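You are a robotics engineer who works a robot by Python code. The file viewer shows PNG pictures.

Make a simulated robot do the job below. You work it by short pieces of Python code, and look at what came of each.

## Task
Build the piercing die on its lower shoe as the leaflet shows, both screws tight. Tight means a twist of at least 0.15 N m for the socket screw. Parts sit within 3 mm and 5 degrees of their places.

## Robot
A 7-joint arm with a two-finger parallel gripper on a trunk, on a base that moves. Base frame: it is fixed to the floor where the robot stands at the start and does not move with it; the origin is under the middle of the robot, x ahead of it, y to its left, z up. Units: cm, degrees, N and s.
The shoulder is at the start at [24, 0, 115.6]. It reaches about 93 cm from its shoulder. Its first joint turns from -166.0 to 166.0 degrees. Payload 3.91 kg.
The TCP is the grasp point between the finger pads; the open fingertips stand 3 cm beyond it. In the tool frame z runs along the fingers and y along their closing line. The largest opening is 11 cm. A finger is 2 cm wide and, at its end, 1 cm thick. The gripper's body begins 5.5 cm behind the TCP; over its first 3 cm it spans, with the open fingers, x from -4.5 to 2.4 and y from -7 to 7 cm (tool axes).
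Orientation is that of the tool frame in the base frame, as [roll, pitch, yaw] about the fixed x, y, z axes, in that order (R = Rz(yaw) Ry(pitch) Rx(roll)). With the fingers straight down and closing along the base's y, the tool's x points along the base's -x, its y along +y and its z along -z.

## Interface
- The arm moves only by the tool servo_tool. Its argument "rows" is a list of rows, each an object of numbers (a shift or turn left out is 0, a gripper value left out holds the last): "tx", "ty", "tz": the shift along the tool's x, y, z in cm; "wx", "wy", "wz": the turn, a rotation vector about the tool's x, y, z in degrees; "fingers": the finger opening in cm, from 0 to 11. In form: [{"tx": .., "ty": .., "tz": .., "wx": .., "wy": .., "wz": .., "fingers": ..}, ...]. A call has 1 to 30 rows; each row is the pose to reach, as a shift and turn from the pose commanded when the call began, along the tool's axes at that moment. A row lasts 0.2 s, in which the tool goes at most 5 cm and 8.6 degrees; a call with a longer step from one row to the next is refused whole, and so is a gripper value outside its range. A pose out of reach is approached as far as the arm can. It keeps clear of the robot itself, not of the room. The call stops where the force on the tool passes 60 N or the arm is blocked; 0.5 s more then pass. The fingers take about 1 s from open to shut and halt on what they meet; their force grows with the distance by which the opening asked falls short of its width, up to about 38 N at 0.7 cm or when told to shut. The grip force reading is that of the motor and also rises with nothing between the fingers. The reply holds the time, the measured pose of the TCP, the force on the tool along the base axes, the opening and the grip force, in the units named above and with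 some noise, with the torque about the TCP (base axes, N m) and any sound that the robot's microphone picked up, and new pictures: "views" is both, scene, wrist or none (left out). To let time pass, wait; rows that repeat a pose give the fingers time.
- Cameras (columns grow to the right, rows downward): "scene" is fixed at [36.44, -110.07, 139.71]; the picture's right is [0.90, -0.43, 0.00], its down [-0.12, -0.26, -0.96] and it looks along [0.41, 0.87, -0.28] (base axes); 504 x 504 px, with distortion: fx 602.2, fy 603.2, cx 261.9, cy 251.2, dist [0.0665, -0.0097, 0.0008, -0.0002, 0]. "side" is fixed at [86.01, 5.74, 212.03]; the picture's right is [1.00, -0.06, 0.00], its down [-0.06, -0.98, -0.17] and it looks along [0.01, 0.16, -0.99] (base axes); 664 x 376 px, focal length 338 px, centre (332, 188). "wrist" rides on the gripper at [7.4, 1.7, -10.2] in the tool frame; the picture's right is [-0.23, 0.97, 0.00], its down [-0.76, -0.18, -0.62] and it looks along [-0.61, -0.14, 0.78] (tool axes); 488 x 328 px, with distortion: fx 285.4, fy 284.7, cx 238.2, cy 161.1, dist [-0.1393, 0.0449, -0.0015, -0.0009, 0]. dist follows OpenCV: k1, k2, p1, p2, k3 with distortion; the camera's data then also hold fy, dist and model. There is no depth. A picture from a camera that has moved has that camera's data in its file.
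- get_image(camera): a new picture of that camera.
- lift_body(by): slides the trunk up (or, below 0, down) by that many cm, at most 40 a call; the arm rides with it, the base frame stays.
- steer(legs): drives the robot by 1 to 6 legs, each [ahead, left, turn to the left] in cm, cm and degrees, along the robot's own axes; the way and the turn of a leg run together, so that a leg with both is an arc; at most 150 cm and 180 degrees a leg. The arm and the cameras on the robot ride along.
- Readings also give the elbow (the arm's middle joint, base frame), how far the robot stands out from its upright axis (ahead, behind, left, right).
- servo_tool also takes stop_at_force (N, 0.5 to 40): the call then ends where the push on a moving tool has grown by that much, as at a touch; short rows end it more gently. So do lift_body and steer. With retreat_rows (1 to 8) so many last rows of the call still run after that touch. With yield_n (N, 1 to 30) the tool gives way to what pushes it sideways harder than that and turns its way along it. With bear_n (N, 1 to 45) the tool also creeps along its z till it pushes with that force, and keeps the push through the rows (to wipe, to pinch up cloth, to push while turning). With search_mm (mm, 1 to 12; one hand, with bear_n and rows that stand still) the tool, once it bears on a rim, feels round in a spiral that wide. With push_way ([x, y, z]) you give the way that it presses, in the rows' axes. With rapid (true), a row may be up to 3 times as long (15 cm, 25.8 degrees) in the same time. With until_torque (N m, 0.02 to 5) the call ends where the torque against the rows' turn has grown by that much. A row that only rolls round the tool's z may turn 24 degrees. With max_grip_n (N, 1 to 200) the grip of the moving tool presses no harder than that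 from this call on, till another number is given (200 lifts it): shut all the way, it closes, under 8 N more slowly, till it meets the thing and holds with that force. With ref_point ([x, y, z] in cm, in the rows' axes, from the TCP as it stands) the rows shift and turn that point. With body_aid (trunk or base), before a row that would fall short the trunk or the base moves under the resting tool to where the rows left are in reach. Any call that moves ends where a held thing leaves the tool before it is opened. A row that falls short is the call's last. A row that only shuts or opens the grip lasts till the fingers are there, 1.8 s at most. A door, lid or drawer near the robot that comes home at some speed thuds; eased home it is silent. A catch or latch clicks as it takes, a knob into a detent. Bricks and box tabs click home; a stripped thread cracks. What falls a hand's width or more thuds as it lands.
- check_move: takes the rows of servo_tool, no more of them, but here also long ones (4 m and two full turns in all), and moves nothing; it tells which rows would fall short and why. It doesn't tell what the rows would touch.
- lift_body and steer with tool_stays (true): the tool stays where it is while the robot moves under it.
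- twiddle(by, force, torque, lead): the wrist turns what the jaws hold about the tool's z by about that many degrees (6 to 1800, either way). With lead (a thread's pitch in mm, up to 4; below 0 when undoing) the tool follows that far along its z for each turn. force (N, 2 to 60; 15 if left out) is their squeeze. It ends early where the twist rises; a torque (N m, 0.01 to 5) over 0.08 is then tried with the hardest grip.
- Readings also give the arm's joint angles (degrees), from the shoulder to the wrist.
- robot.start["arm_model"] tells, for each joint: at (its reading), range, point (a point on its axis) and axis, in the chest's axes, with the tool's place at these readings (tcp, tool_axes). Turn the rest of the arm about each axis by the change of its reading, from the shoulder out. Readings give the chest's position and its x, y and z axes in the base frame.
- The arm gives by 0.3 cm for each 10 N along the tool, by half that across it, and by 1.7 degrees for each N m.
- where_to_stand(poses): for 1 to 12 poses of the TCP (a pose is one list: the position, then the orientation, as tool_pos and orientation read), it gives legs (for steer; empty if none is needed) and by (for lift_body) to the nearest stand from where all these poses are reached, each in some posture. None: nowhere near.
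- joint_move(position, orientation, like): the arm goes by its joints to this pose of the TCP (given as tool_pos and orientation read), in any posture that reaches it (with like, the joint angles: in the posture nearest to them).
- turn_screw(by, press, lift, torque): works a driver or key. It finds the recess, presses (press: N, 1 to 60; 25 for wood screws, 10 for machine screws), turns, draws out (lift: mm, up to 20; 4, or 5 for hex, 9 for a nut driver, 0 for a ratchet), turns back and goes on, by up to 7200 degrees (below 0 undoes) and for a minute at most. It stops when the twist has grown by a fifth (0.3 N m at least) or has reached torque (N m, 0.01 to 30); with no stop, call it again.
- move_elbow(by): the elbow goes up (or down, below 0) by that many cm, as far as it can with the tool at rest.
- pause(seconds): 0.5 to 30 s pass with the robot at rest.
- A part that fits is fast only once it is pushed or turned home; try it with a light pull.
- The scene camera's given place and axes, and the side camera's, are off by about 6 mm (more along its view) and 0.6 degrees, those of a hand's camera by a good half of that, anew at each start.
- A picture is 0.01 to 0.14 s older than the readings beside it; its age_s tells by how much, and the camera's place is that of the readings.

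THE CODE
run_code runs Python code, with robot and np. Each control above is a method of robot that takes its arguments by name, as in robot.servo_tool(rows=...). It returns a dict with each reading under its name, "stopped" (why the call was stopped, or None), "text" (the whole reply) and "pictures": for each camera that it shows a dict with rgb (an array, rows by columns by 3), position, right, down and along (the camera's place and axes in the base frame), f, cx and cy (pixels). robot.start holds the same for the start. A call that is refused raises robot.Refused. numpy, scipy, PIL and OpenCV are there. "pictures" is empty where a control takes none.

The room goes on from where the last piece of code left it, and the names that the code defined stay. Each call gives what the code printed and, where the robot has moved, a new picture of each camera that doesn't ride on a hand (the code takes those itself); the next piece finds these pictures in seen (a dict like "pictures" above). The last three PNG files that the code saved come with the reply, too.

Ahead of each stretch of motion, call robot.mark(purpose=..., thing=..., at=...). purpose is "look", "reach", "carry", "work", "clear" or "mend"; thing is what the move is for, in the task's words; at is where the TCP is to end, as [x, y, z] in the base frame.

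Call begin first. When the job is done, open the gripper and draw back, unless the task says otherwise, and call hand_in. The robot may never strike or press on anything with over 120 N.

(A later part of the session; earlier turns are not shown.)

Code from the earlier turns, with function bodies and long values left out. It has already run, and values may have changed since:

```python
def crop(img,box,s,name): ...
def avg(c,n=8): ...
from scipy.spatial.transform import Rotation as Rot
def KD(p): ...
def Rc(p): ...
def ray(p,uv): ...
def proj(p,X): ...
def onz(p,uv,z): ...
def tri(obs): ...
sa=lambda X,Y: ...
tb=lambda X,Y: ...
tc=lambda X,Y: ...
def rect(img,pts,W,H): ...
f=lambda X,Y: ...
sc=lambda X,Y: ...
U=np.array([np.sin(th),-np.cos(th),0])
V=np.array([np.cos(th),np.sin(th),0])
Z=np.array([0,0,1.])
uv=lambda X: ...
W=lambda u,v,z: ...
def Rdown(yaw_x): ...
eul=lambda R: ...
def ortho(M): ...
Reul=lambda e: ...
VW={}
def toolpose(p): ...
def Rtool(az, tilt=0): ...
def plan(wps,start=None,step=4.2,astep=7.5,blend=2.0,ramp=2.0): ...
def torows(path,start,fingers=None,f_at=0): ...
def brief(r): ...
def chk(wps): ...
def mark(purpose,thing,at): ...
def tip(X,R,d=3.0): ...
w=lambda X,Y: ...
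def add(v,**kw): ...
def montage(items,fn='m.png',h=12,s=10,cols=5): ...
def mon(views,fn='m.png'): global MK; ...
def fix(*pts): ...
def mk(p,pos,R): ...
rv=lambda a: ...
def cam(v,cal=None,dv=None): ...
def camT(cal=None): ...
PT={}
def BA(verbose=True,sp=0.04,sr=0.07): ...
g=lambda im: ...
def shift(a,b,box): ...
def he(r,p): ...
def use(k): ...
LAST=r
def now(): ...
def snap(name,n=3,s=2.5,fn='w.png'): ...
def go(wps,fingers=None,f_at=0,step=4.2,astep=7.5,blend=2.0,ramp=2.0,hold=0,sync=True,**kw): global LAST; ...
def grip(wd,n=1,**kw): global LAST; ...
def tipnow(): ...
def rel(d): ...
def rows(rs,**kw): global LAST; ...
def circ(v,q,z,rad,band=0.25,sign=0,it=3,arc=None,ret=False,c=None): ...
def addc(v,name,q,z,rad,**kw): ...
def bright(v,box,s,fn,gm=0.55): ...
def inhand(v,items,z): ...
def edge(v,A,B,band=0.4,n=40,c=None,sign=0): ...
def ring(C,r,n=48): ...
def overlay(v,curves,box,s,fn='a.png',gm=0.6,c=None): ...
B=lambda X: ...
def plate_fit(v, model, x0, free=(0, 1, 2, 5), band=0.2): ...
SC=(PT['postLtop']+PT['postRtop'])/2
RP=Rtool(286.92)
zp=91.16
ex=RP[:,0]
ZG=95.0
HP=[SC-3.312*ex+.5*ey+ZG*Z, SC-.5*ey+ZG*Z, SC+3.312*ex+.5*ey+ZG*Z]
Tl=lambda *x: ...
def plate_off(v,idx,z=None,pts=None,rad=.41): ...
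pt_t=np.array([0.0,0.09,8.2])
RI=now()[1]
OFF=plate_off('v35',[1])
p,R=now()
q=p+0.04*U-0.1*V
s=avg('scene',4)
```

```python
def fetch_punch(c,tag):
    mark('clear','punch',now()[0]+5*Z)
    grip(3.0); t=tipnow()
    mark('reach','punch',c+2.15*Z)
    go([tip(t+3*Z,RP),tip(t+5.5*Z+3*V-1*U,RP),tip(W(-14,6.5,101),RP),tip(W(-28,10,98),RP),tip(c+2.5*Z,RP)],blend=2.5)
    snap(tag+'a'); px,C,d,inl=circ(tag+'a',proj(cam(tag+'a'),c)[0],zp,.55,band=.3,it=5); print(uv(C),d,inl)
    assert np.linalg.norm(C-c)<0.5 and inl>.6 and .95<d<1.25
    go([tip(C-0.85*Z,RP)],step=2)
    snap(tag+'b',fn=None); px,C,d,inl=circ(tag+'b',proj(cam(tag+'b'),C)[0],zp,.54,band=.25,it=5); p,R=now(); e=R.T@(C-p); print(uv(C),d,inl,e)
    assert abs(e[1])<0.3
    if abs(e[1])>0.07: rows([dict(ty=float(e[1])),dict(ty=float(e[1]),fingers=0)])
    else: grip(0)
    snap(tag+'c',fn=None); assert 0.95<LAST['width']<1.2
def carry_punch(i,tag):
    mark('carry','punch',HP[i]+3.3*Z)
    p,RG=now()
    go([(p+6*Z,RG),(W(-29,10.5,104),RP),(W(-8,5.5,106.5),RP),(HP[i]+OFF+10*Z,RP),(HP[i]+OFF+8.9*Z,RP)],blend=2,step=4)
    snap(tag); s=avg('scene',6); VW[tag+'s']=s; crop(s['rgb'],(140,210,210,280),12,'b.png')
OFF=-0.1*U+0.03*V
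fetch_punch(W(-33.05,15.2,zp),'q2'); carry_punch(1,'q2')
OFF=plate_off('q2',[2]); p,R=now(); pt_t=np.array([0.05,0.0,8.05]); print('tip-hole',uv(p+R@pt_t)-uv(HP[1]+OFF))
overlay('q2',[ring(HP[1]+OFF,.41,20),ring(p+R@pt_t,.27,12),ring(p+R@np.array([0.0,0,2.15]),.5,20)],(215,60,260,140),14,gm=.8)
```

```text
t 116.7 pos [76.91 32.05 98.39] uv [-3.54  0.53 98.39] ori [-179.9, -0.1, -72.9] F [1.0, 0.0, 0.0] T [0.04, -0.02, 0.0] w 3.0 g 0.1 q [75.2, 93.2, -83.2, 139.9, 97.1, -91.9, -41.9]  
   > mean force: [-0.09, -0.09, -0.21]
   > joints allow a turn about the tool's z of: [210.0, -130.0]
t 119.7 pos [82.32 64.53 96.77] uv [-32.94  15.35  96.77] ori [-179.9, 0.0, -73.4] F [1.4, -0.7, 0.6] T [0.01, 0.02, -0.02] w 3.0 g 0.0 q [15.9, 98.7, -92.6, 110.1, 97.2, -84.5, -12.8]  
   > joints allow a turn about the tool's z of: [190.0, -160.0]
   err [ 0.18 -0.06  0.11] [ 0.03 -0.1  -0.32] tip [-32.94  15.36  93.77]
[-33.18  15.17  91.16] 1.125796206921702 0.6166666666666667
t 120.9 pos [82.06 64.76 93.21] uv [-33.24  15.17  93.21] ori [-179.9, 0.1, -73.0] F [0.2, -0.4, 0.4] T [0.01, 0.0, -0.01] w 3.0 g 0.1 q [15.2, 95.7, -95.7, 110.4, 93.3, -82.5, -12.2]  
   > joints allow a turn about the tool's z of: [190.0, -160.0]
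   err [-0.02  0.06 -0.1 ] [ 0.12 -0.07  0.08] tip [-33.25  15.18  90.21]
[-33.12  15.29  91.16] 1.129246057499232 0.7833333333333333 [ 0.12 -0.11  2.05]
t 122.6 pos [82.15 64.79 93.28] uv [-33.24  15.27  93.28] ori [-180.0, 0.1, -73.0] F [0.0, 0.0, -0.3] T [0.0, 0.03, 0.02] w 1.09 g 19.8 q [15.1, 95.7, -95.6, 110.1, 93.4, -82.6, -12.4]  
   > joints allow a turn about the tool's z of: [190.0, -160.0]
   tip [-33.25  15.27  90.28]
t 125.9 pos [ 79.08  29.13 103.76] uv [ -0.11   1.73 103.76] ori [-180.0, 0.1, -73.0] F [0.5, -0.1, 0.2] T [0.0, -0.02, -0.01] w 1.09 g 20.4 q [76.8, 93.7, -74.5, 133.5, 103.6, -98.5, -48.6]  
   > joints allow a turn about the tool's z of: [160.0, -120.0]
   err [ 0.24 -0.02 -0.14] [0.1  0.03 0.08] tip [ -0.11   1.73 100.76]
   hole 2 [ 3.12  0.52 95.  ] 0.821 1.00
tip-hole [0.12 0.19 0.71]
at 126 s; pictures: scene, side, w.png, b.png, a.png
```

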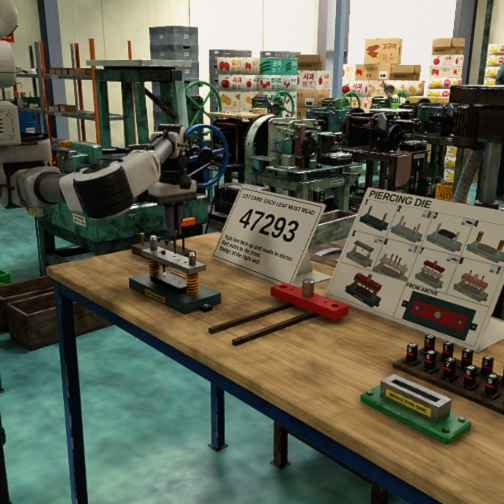

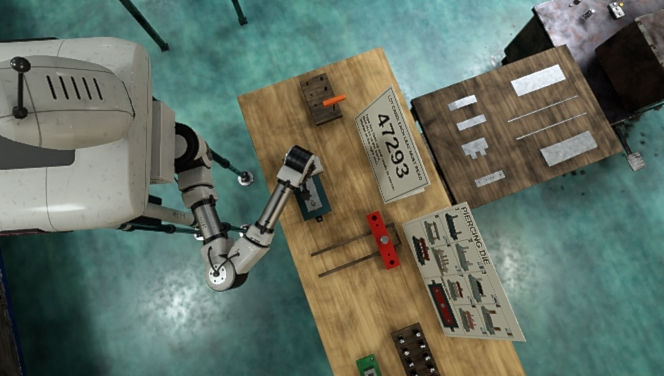

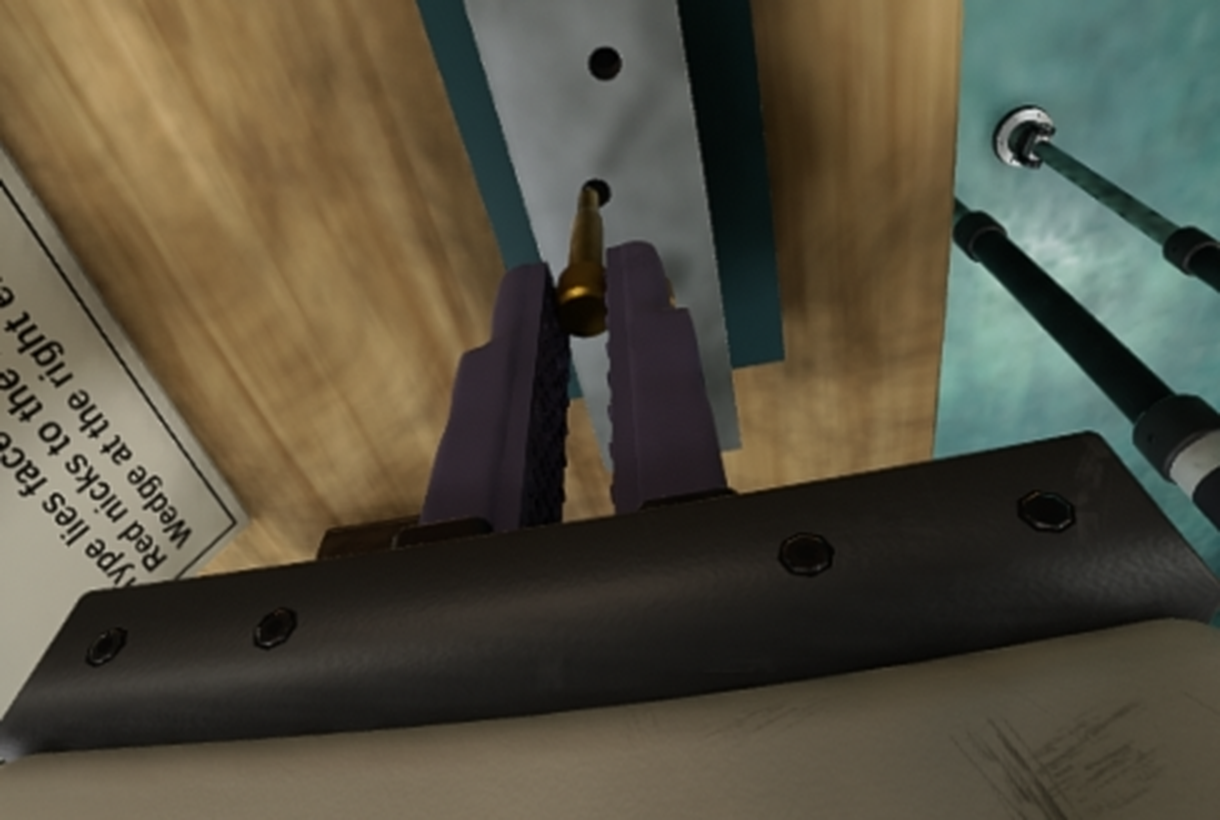

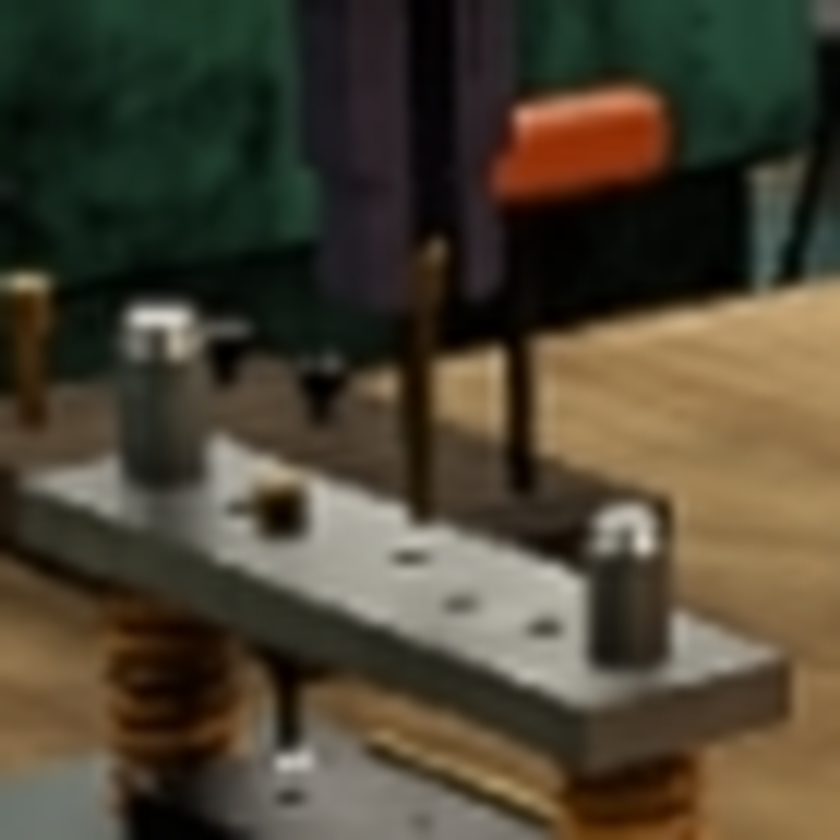

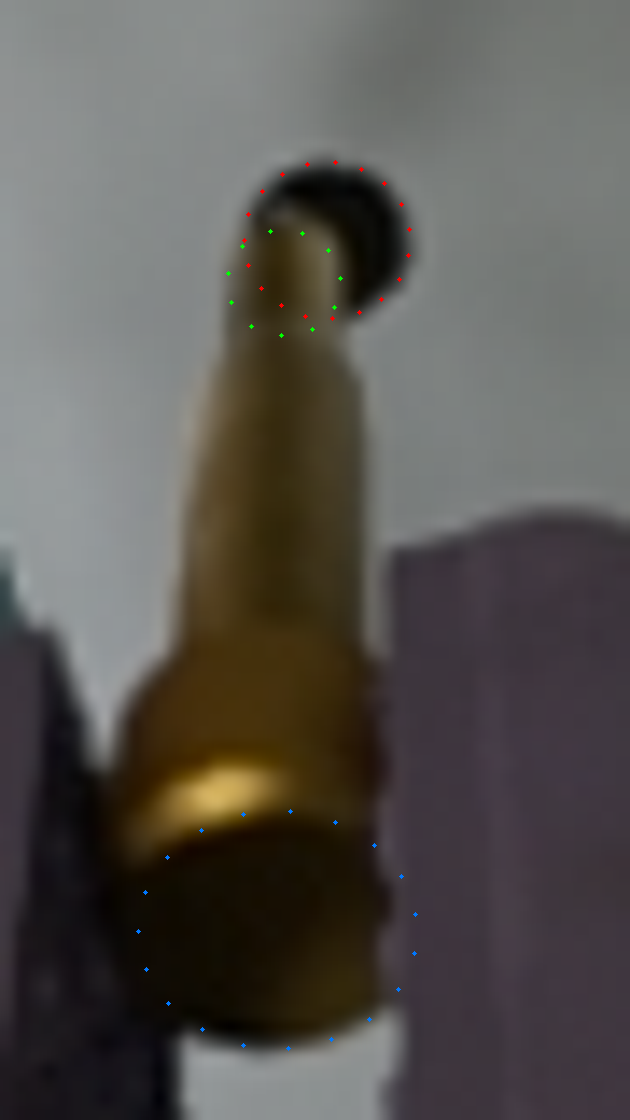

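```python
def upright(R,head_t,pt_t):
    a=R@(np.array(pt_t)-np.array(head_t)); a/=np.linalg.norm(a); ax=np.cross(a,-Z); return Rot.from_rotvec(ax).as_matrix()@R
def insert_punch(i,ref,head_t,pt_t,tag,pts=None):
    global OFF
    RI=upright(now()[1],head_t,pt_t)
    go([(HP[i]+OFF+0.25*Z-RI@pt_t,RI)],step=.4,blend=.05,ramp=0)
    snap(tag,fn=None); OFF=plate_off(tag,ref,pts=pts); p,R=now(); e=p+R@pt_t-HP[i]-OFF; print('tip-hole',e@U,e@V,e[2])
    overlay(tag,[ring(HP[i]+OFF,.41,20),ring(p+R@pt_t,.27,12)],(215,60,260,120),14,gm=.8)
    assert np.linalg.norm(e[:2])<0.2
    q=p-e*[1,1,0]
    go([(q-0.12*Z,R),(q-5.7*Z,R)],step=0.3,blend=0.02,ramp=1,stop_at_force=5)
    snap(tag+'e'); s=avg('scene',4); crop(s['rgb'],(140,220,210,290),12,'b.png')
insert_punch(1,[2],[0.03,-0.04,2.1],np.array([0.16,-0.02,8.05]),'q2d')
```

```text
t 126.8 pos [ 78.61  29.12 103.5 ] uv [ -0.24   1.28 103.5 ] ori [179.9, 1.1, -72.9] F [0.5, -0.5, -0.9] T [0.0, 0.01, 0.0] w 1.09 g 20.1 q [77.5, 92.7, -74.7, 134.0, 103.6, -98.2, -48.9]  
   > joints allow a turn about the tool's z of: [160.0, -120.0]
   err [-0.23 -0.    0.2 ] [-0.23  0.24  0.1 ] tip [ -0.3    1.27 100.5 ]
   hole 2 [ 3.06  0.4  95.  ] 0.836 1.00
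tip-hole 0.012359594668331576 -0.13556225360777419 0.44838928509085463
t 131.5 pos [78.72 29.17 98.25] uv [-0.25  1.4  98.25] ori [-179.7, 1.0, -72.9] F [0.3, 0.2, -0.1] T [-0.02, 0.03, 0.02] w 1.09 g 20.0 q [78.0, 89.2, -82.7, 136.0, 95.3, -94.8, -48.7] STOP stopped in row 21: the force on the tool changed by as much as was asked; the commanded pose now lies on the row's line, as far along as the tool got
   > joints allow a turn about the tool's z of: [220.0, -120.0]
   > stopped in row 21: the force on the tool changed by as much as was asked; the commanded pose now lies on the row's line, as far along as the tool got
   err [-0.02 -0.    0.45] [ 0.02 -0.41 -0.01] tip [-0.31  1.41 95.25]
at 132 s; pictures: scene, side, a.png, w.png, b.png
```

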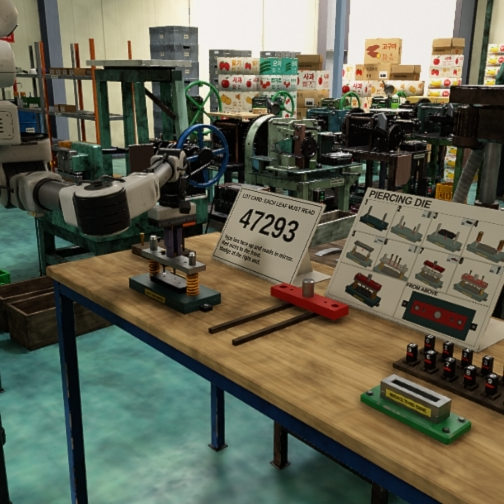

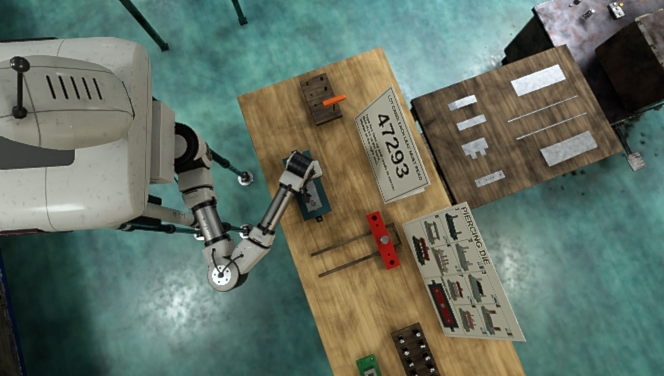

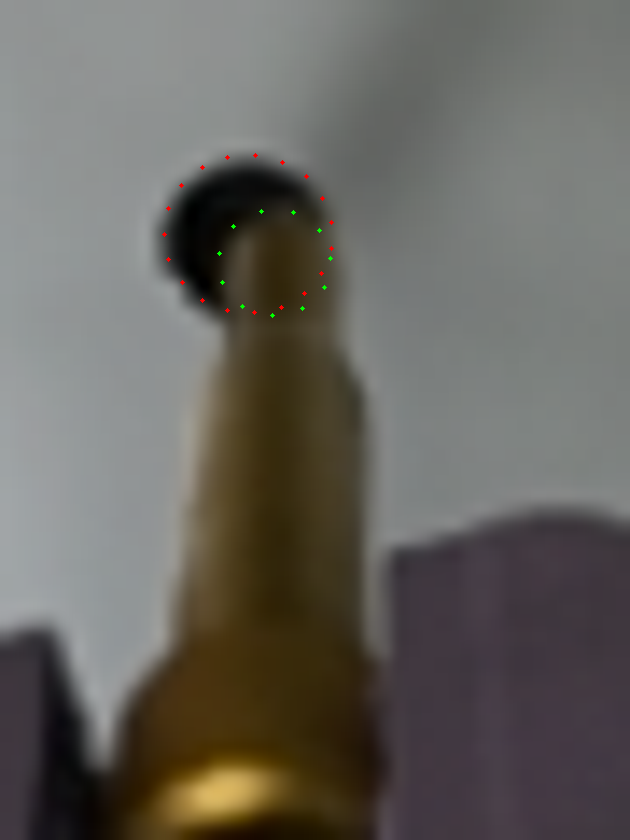

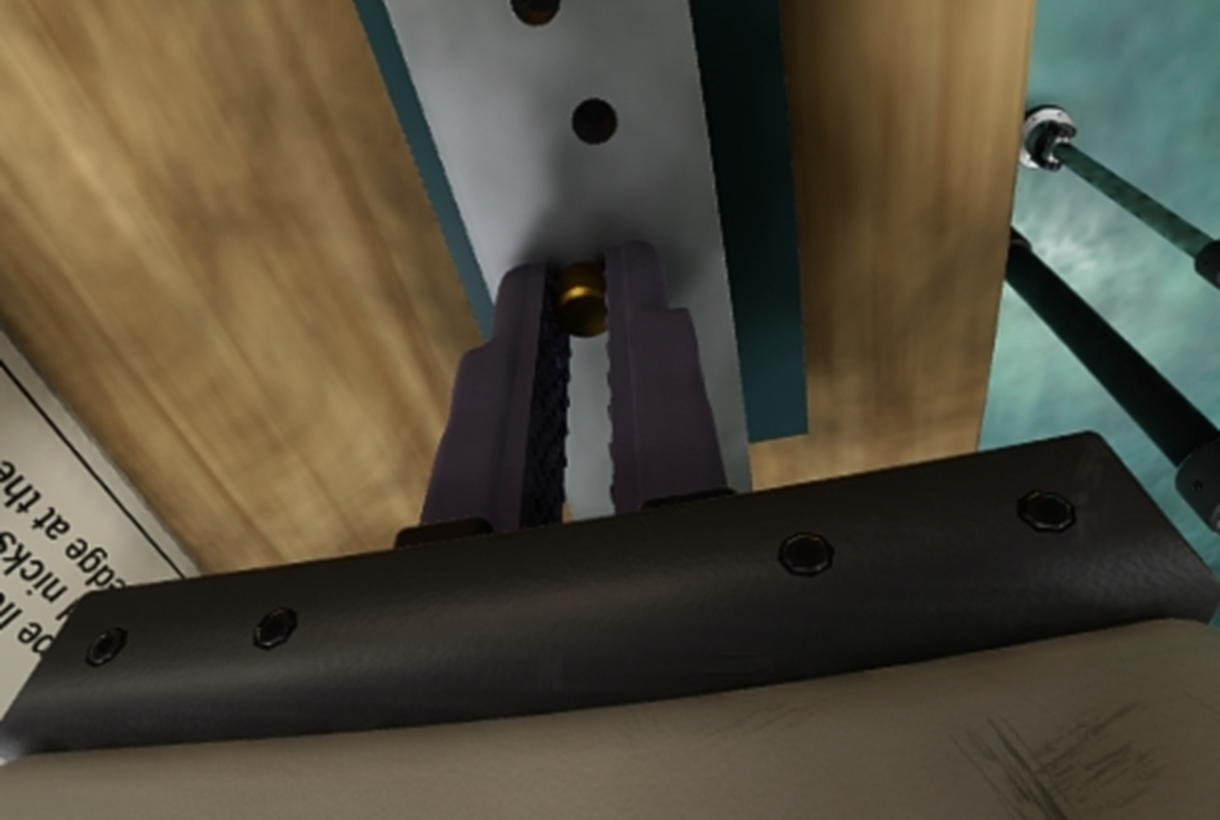

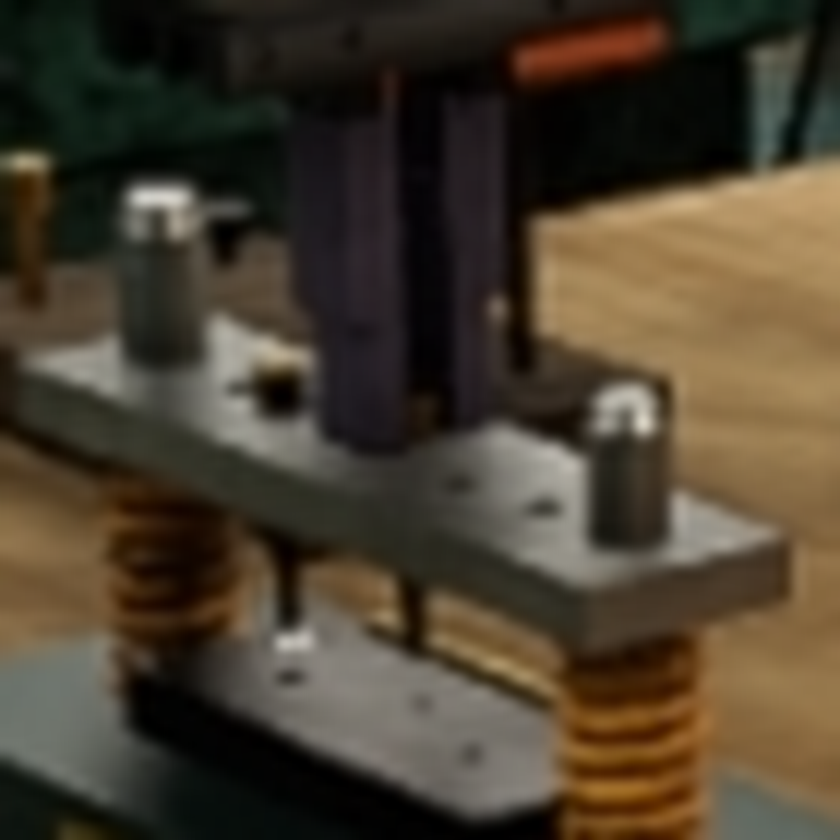

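```python
HP.append(SC+5.56*ex+ZG*Z); HP.append(SC-5.56*ex+ZG*Z)
OFF=-0.15*U-0.05*V
fetch_punch(W(-37.6,15.2,zp),'q3'); carry_punch(2,'q3')
OFF=plate_off('q3',[3]); p,R=now(); pt_t=np.array([0.05,0.0,8.05]); print('tip-hole',uv(p+R@pt_t)-uv(HP[2]+OFF))
overlay('q3',[ring(HP[2]+OFF,.41,20),ring(p+R@pt_t,.27,12),ring(p+R@np.array([0.0,0,2.15]),.5,20)],(215,60,260,140),14,gm=.8)
```

```text
t 132.3 pos [78.75 29.16 98.26] uv [-0.24  1.42 98.26] ori [179.8, 1.3, -73.1] F [-0.6, 0.1, 0.1] T [0.0, 0.03, 0.02] w 2.99 g 0.0 q [77.9, 89.1, -82.7, 135.6, 95.7, -94.9, -49.0]  
   > mean force: [0.12, 0.07, 0.25]
   > joints allow a turn about the tool's z of: [220.0, -120.0]
t 135.4 pos [80.8  68.98 96.91] uv [-37.64  15.22  96.91] ori [-179.7, -0.1, -72.9] F [-0.3, -0.9, 0.2] T [0.0, 0.01, -0.03] w 2.99 g 0.1 q [8.7, 96.8, -91.5, 106.4, 95.8, -86.8, -9.5]  
   > joints allow a turn about the tool's z of: [190.0, -160.0]
   err [0.01 0.05 0.25] [-0.01 -0.32  0.18] tip [-37.64  15.24  93.91]
[-37.63  15.3   91.16] 1.1035608906690204 0.5333333333333333
Traceback (most recent call last):
  File "code65", line 4, in <module>
    fetch_punch(W(-37.6,15.2,zp),'q3'); carry_punch(2,'q3')
    ~~~~~~~~~~~^^^^^^^^^^^^^^^^^^^^^^^
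  File "code63", line 8, in fetch_punch
    assert np.linalg.norm(C-c)<0.5 and inl>.6 and .95<d<1.25
           ^^^^^^^^^^^^^^^^^^^^^^^^^^^^^^^^^^^^^^^^^^^^^^^^^
AssertionError
at 135 s; pictures: scene, side, w.png
```

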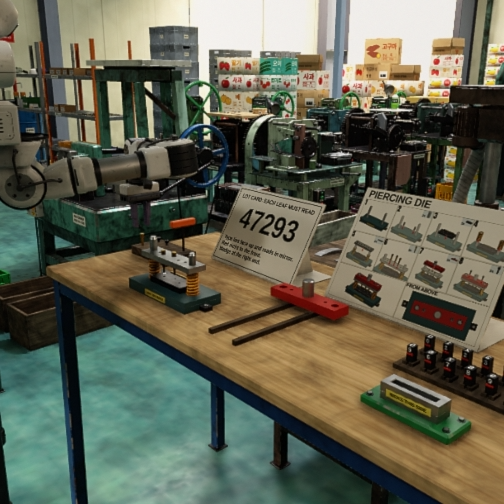

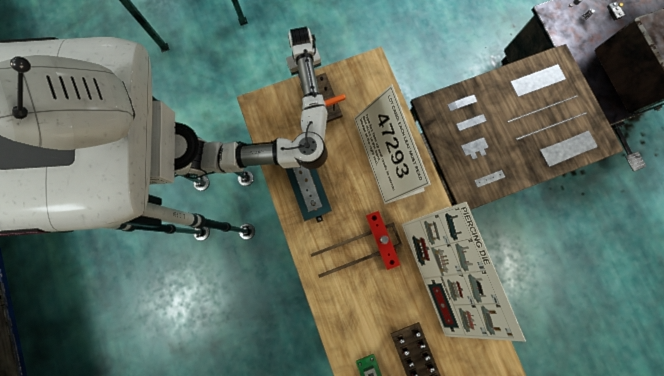

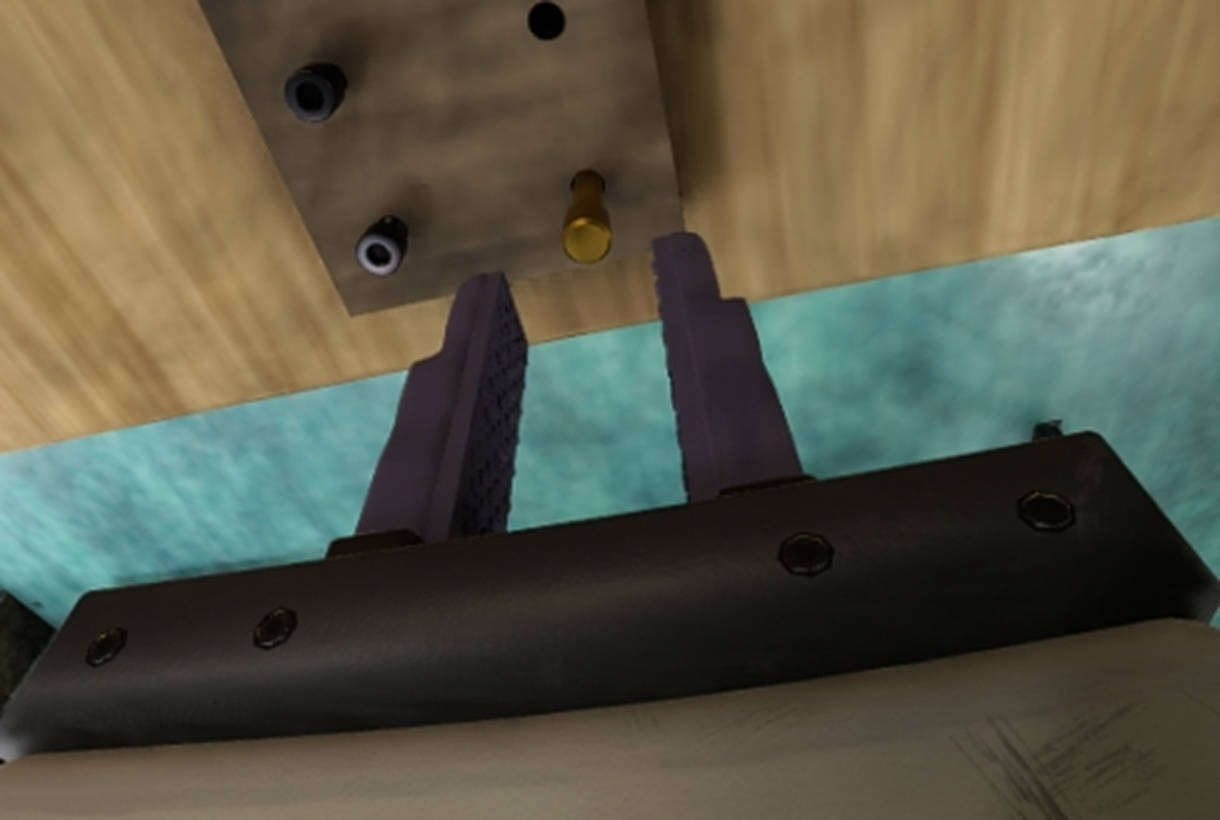

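```python
C=onz(cam('q3a'),w(587,241),zp); print(uv(C)); tag='q3'
go([tip(C-0.85*Z,RP)],step=2)
snap(tag+'b',fn=None); px,C,d,inl=circ(tag+'b',proj(cam(tag+'b'),C)[0],zp,.54,band=.25,it=5); p,R=now(); e=R.T@(C-p); print(uv(C),d,inl,e)
assert abs(e[1])<0.3
if abs(e[1])>0.07: rows([dict(ty=float(e[1])),dict(ty=float(e[1]),fingers=0)])
else: grip(0)
snap(tag+'c',fn=None); assert 0.95<LAST['width']<1.2
carry_punch(2,'q3')
OFF=plate_off('q3',[3]); p,R=now(); pt_t=np.array([0.05,0.0,8.05]); print('tip-hole',uv(p+R@pt_t)-uv(HP[2]+OFF))
overlay('q3',[ring(HP[2]+OFF,.41,20),ring(p+R@pt_t,.27,12),ring(p+R@np.array([0.0,0,2.15]),.5,20)],(215,60,260,140),14,gm=.8)
```

```text
[-37.67  15.29  91.16]
t 136.7 pos [80.77 69.05 92.93] uv [-37.72  15.22  92.93] ori [-179.6, -0.1, -72.9] F [0.6, 0.0, -0.4] T [0.03, 0.01, -0.01] w 2.99 g 0.2 q [8.4, 93.4, -94.7, 106.3, 91.7, -84.6, -9.2]  
   > joints allow a turn about the tool's z of: [180.0, -160.0]
   err [-0.09  0.02 -0.38] [ 0.02 -0.41  0.18] tip [-37.71  15.24  89.93]
[-37.71  15.22  91.16] 1.0850205127102566 0.6166666666666667 [0.01 0.01 1.77]
t 138.2 pos [80.88 69.04 93.03] uv [-37.68  15.32  93.03] ori [180.0, 0.2, -73.4] F [0.4, -0.1, -0.4] T [0.01, -0.04, 0.01] w 1.08 g 20.1 q [8.6, 93.3, -94.5, 106.2, 91.9, -84.6, -9.1]  
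   > mean force: [-0.09, -0.16, 0.17]
   > joints allow a turn about the tool's z of: [180.0, -160.0]
t 141.7 pos [ 78.81  25.68 103.74] uv [  3.11   0.45 103.74] ori [179.8, -0.2, -73.0] F [-0.7, 0.4, 0.1] T [-0.02, 0.02, 0.01] w 1.08 g 19.5 q [82.6, 97.0, -76.3, 132.7, 104.4, -95.4, -55.4]  
   > joints allow a turn about the tool's z of: [130.0, -120.0]
   err [ 0.06 -0.04 -0.16] [-0.25  0.13  0.08] tip [  3.12   0.44 100.74]
   hole 3 [ 5.43  0.91 95.  ] 0.823 1.00
tip-hole [ 0.   -0.01  0.69]
at 142 s; pictures: scene, side, w.png, b.png, a.png
```

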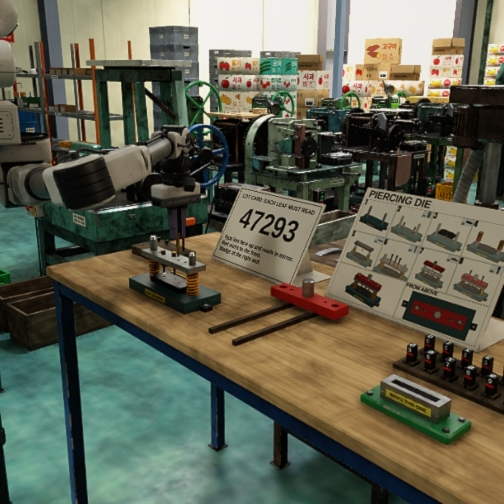

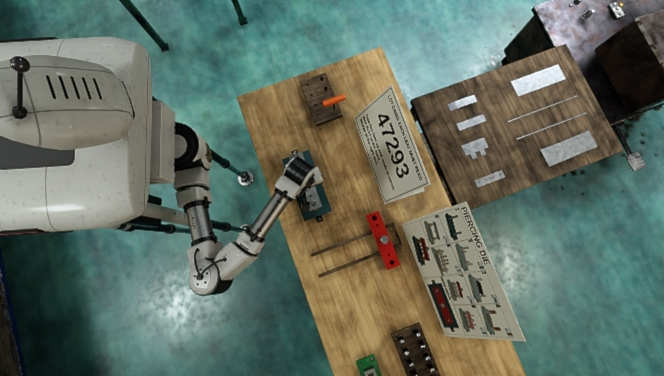

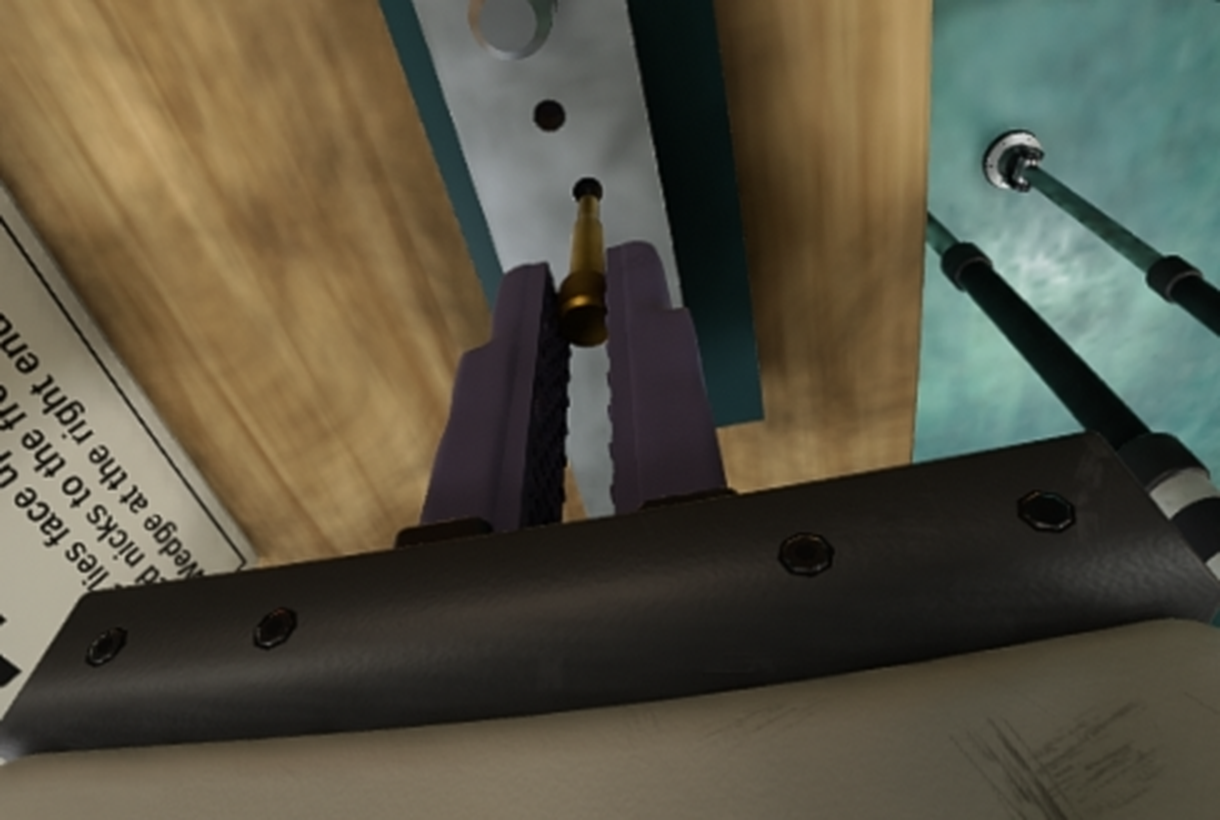

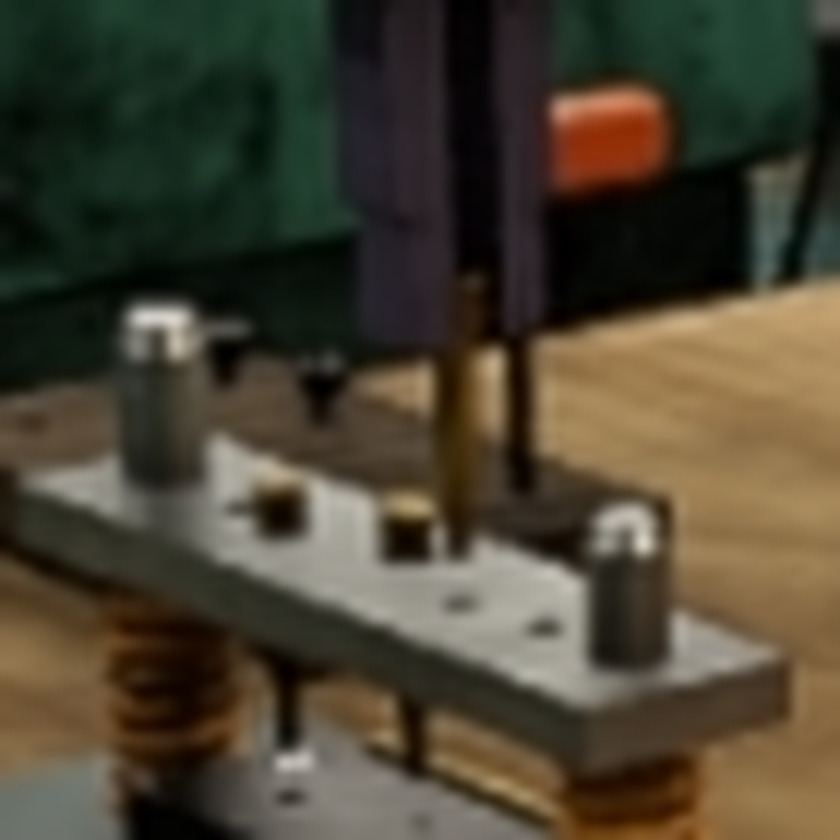

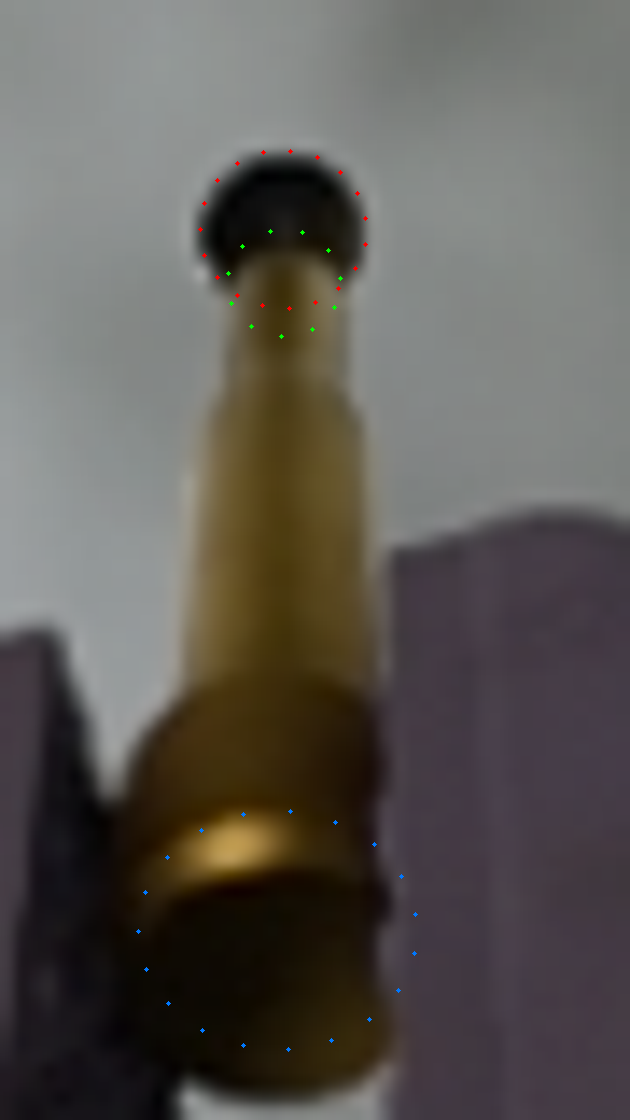

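```python
p,R=now(); q=p+0.02*V
go([(q-0.5*Z,R),(q-6.2*Z+0.05*U,R)],step=0.3,blend=0.02,ramp=1,stop_at_force=5)
snap('q3e'); s=avg('scene',4); crop(s['rgb'],(140,220,210,290),12,'b.png')
```

```text
t 146.6 pos [78.83 25.7  98.25] uv [ 3.09  0.47 98.25] ori [-179.7, 0.0, -72.9] F [0.9, -0.5, 0.7] T [0.0, 0.0, -0.01] w 1.08 g 19.6 q [83.0, 93.2, -84.4, 134.7, 96.1, -91.5, -55.0] STOP stopped in row 22: the force on the tool changed by as much as was asked; the commanded pose now lies on the row's line, as far along as the tool got
   > joints allow a turn about the tool's z of: [230.0, -110.0]
   > stopped in row 22: the force on the tool changed by as much as was asked; the commanded pose now lies on the row's line, as far along as the tool got
   err [-0.01  0.06  0.71] [ 0.34 -0.42  0.1 ] tip [ 3.09  0.49 95.25]
at 147 s; pictures: scene, side, w.png, b.png
```

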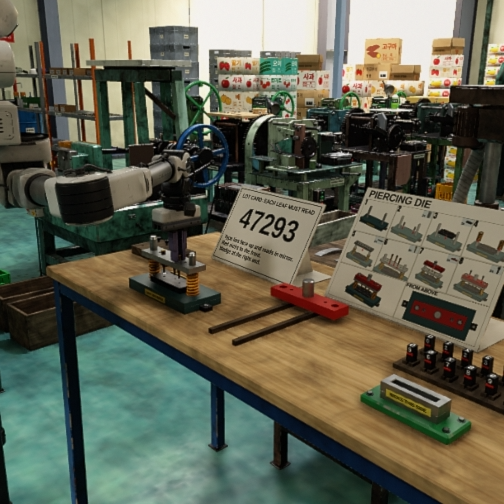

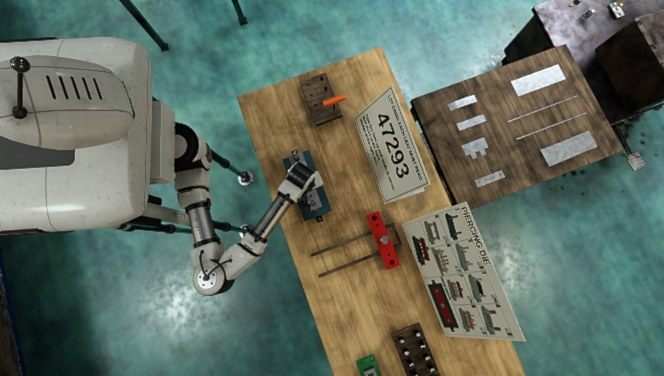

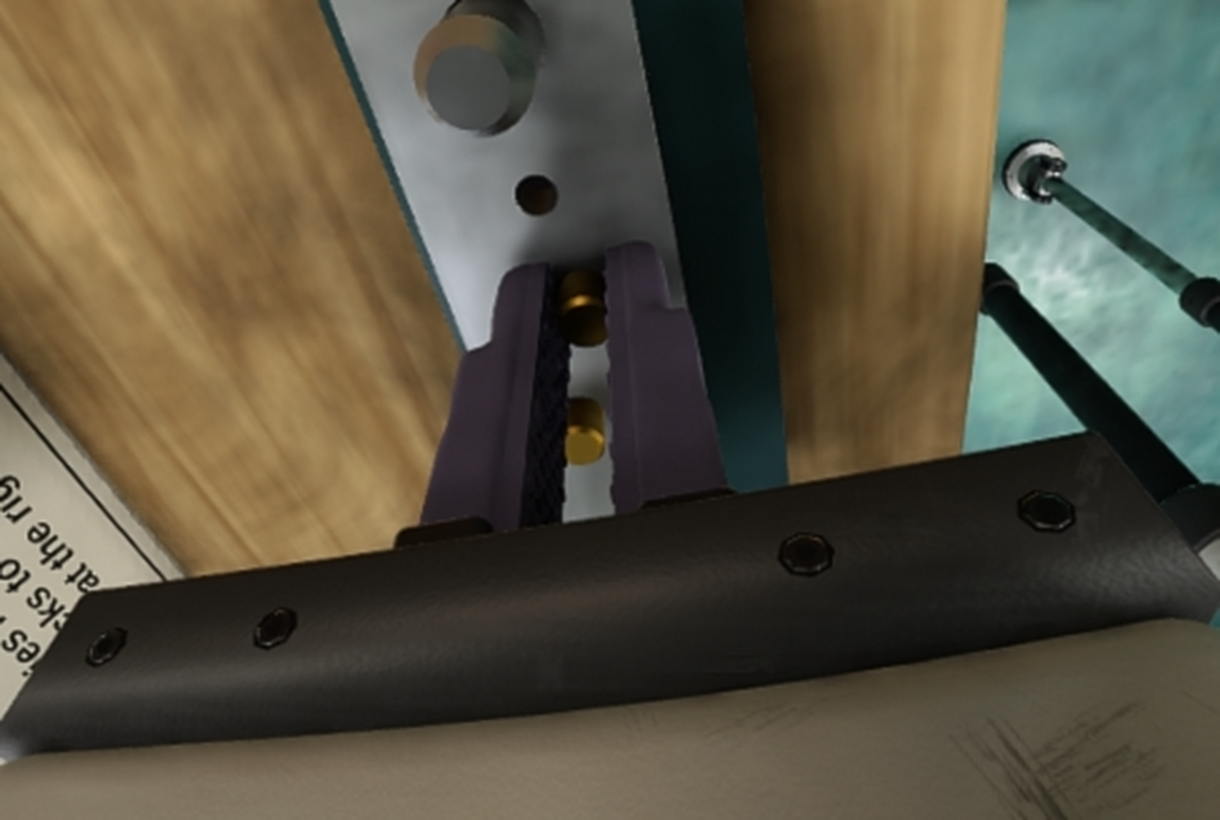

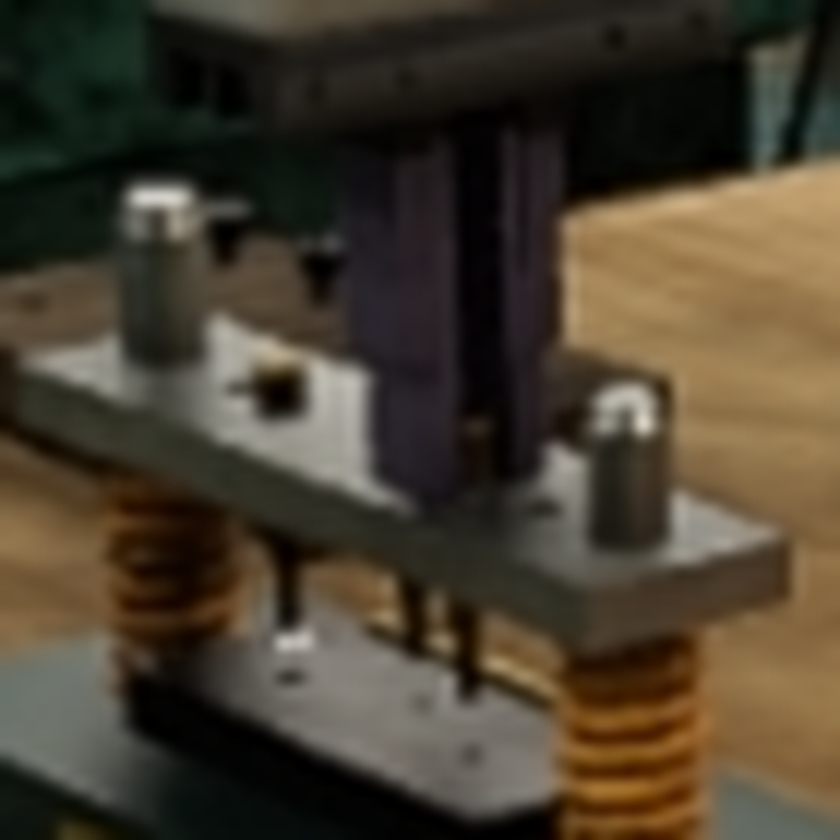

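```python
mark('clear','punch',now()[0]+5*Z)
grip(3.0); t=tipnow(); Rr=(PT['redH1']+PT['redH2'])/2; print(uv(PT['redH1']),uv(PT['redH2'])); Rr[2]=0
mark('reach','upper shoe',Rr+89.3*Z)
go([tip(t+3*Z,RP),tip(t+5.5*Z+3.5*V+1*U,RP),tip(W(22,16,99),RP),tip(Rr+96*Z,RP),tip(Rr+93*Z,RP)],blend=2.5,fingers=7.5,f_at=2)
snap('r1'); s=avg('scene',4); crop(s['rgb'],(140,220,210,290),12,'b.png')
```

```text
t 147.4 pos [78.83 25.7  98.26] uv [ 3.09  0.47 98.26] ori [-179.7, 0.0, -72.9] F [0.4, 0.8, 0.4] T [0.02, -0.02, 0.0] w 2.96 g 0.0 q [83.0, 93.2, -84.4, 134.7, 96.1, -91.6, -55.0]  
   > mean force: [0.28, -0.09, 0.06]
   > joints allow a turn about the tool's z of: [230.0, -110.0]
[20.42 19.81 88.34] [37.45 19.75 88.34]
t 150.3 pos [105.15   6.86  95.97] uv [28.91 20.   95.97] ori [179.8, -0.3, -72.9] F [-0.8, -0.5, -0.5] T [-0.02, 0.02, -0.01] w 7.45 g 0.0 q [56.2, 90.9, -88.9, 61.9, 89.9, -91.6, -101.3]  
   > joints allow a turn about the tool's z of: [270.0, -70.0]
   err [ 0.2   0.09 -0.03] [-0.35  0.1   0.18] tip [28.92 19.99 92.97]
at 150 s; pictures: scene, side, w.png, b.png
```

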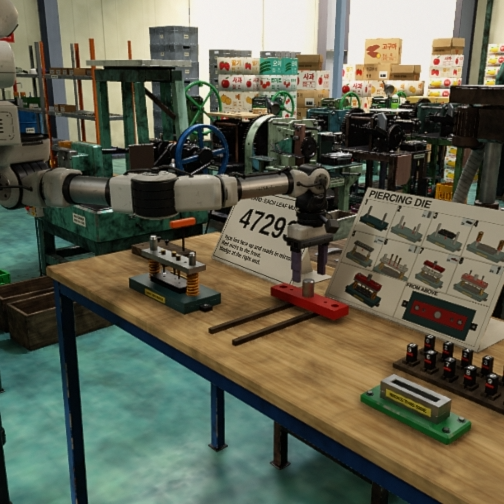

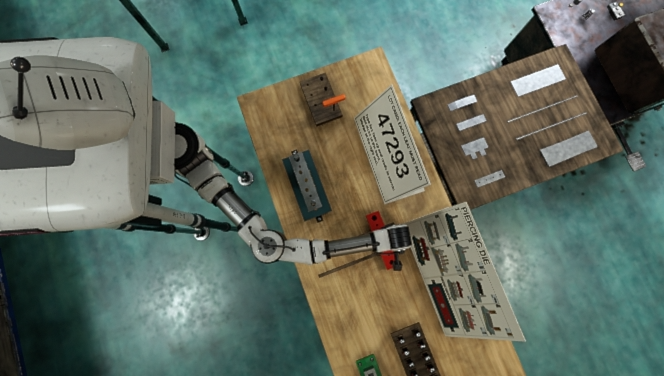

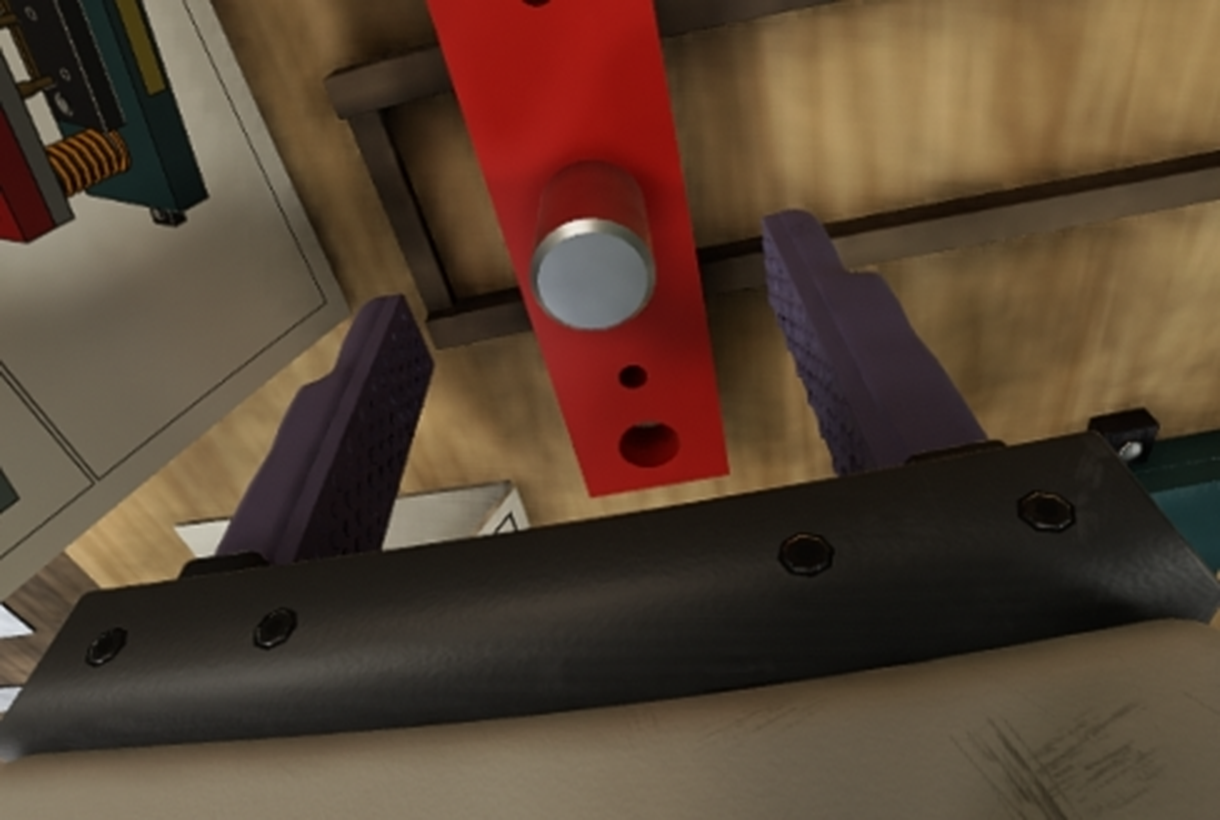

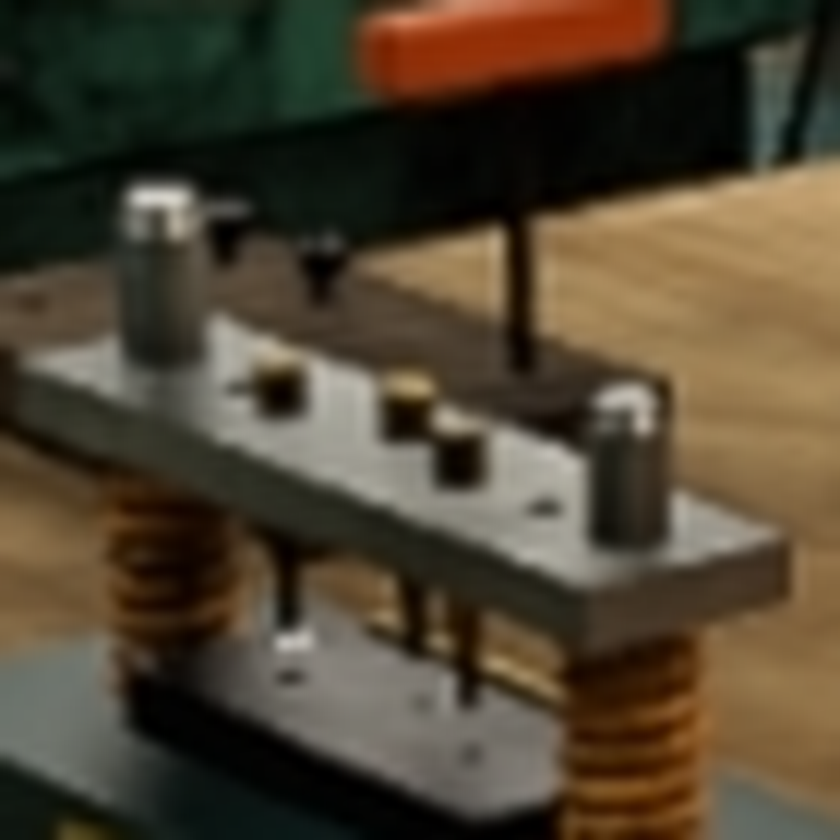

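```python
zr=88.3
h1=circ('r1',w(648,445),zr,1.0,band=.15); s1_=circ('r1',w(632,376),zr,.42,sign=1,band=.15); sh=circ('r1',w(592,281),92.2,1.25,band=.12)
for a in (h1,s1_,sh): print(uv(a[1]),a[2],a[3])
edge('r1',W(19,17.3,zr),W(34,17.3,zr)); edge('r1',W(19,22.3,zr),W(34,22.3,zr))
a=circ('v7',w(980,8),zr,.9,band=.25,arc=(-80,80)); print(uv(a[1]),a[2],a[3])
```

```text
[20.34 19.96 88.3 ] 2.0224781055179397 1.0
[23.25 19.93 88.3 ] 0.8768651112125813 1.0
[28.79 19.9  92.2 ] 2.419004321179882 1.0
r1 edge [19.   17.46 88.3 ] [34.   17.35 88.3 ] ang -0.42 inl 1.00 n 38
r1 edge [19.   22.46 88.3 ] [34.   22.38 88.3 ] ang -0.32 inl 0.95 n 40
[37.34 19.64 88.3 ] 1.855906549292232 1.0
at 150 s; pictures: none, as the robot has not moved
```

```python
go([tip(W(28.8,19.9,86.45),RP)],step=2.2,fingers=6.5)
grip(0,max_grip_n=200); snap('r2'); p,RG=now()
RM=[([5.56,0,0],.435,1),([0,0,-3.87],1.21,0)]
xr=plate_fit('r2',RM,[0,0,p[2]-zr,0,0,0],free=(0,1,2),band=.18)
```

```text
t 151.7 pos [104.85   6.82  89.31] uv [28.86 19.7  89.31] ori [-180.0, 0.1, -73.2] F [-0.6, 0.2, 0.1] T [0.04, 0.01, -0.01] w 6.56 g 0.1 q [56.6, 85.8, -91.7, 62.0, 87.2, -86.5, -101.2]  
   > joints allow a turn about the tool's z of: [270.0, -70.0]
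   err [-0.17 -0.11 -0.14] [ 0.1   0.03 -0.12] tip [28.85 19.7  86.31]
t 152.8 pos [104.87   6.85  89.28] uv [28.83 19.73 89.28] ori [-179.8, 0.1, -73.1] F [-0.7, 0.6, 0.4] T [-0.03, 0.14, 0.03] w 4.99 g 38.2 q [56.7, 85.8, -91.7, 62.1, 87.1, -86.5, -101.1]  
   > mean force: [0.16, 0.26, 0.07]
   > joints allow a turn about the tool's z of: [270.0, -70.0]
   [197.61  13.76] 0.871 1.00
   [232.92 198.31] 2.425 0.87
fit [0.13 0.02 0.86 0.   0.   0.  ] [-0.01  0.    0.01 -0.  ]
at 153 s; pictures: scene, side, w.png
```

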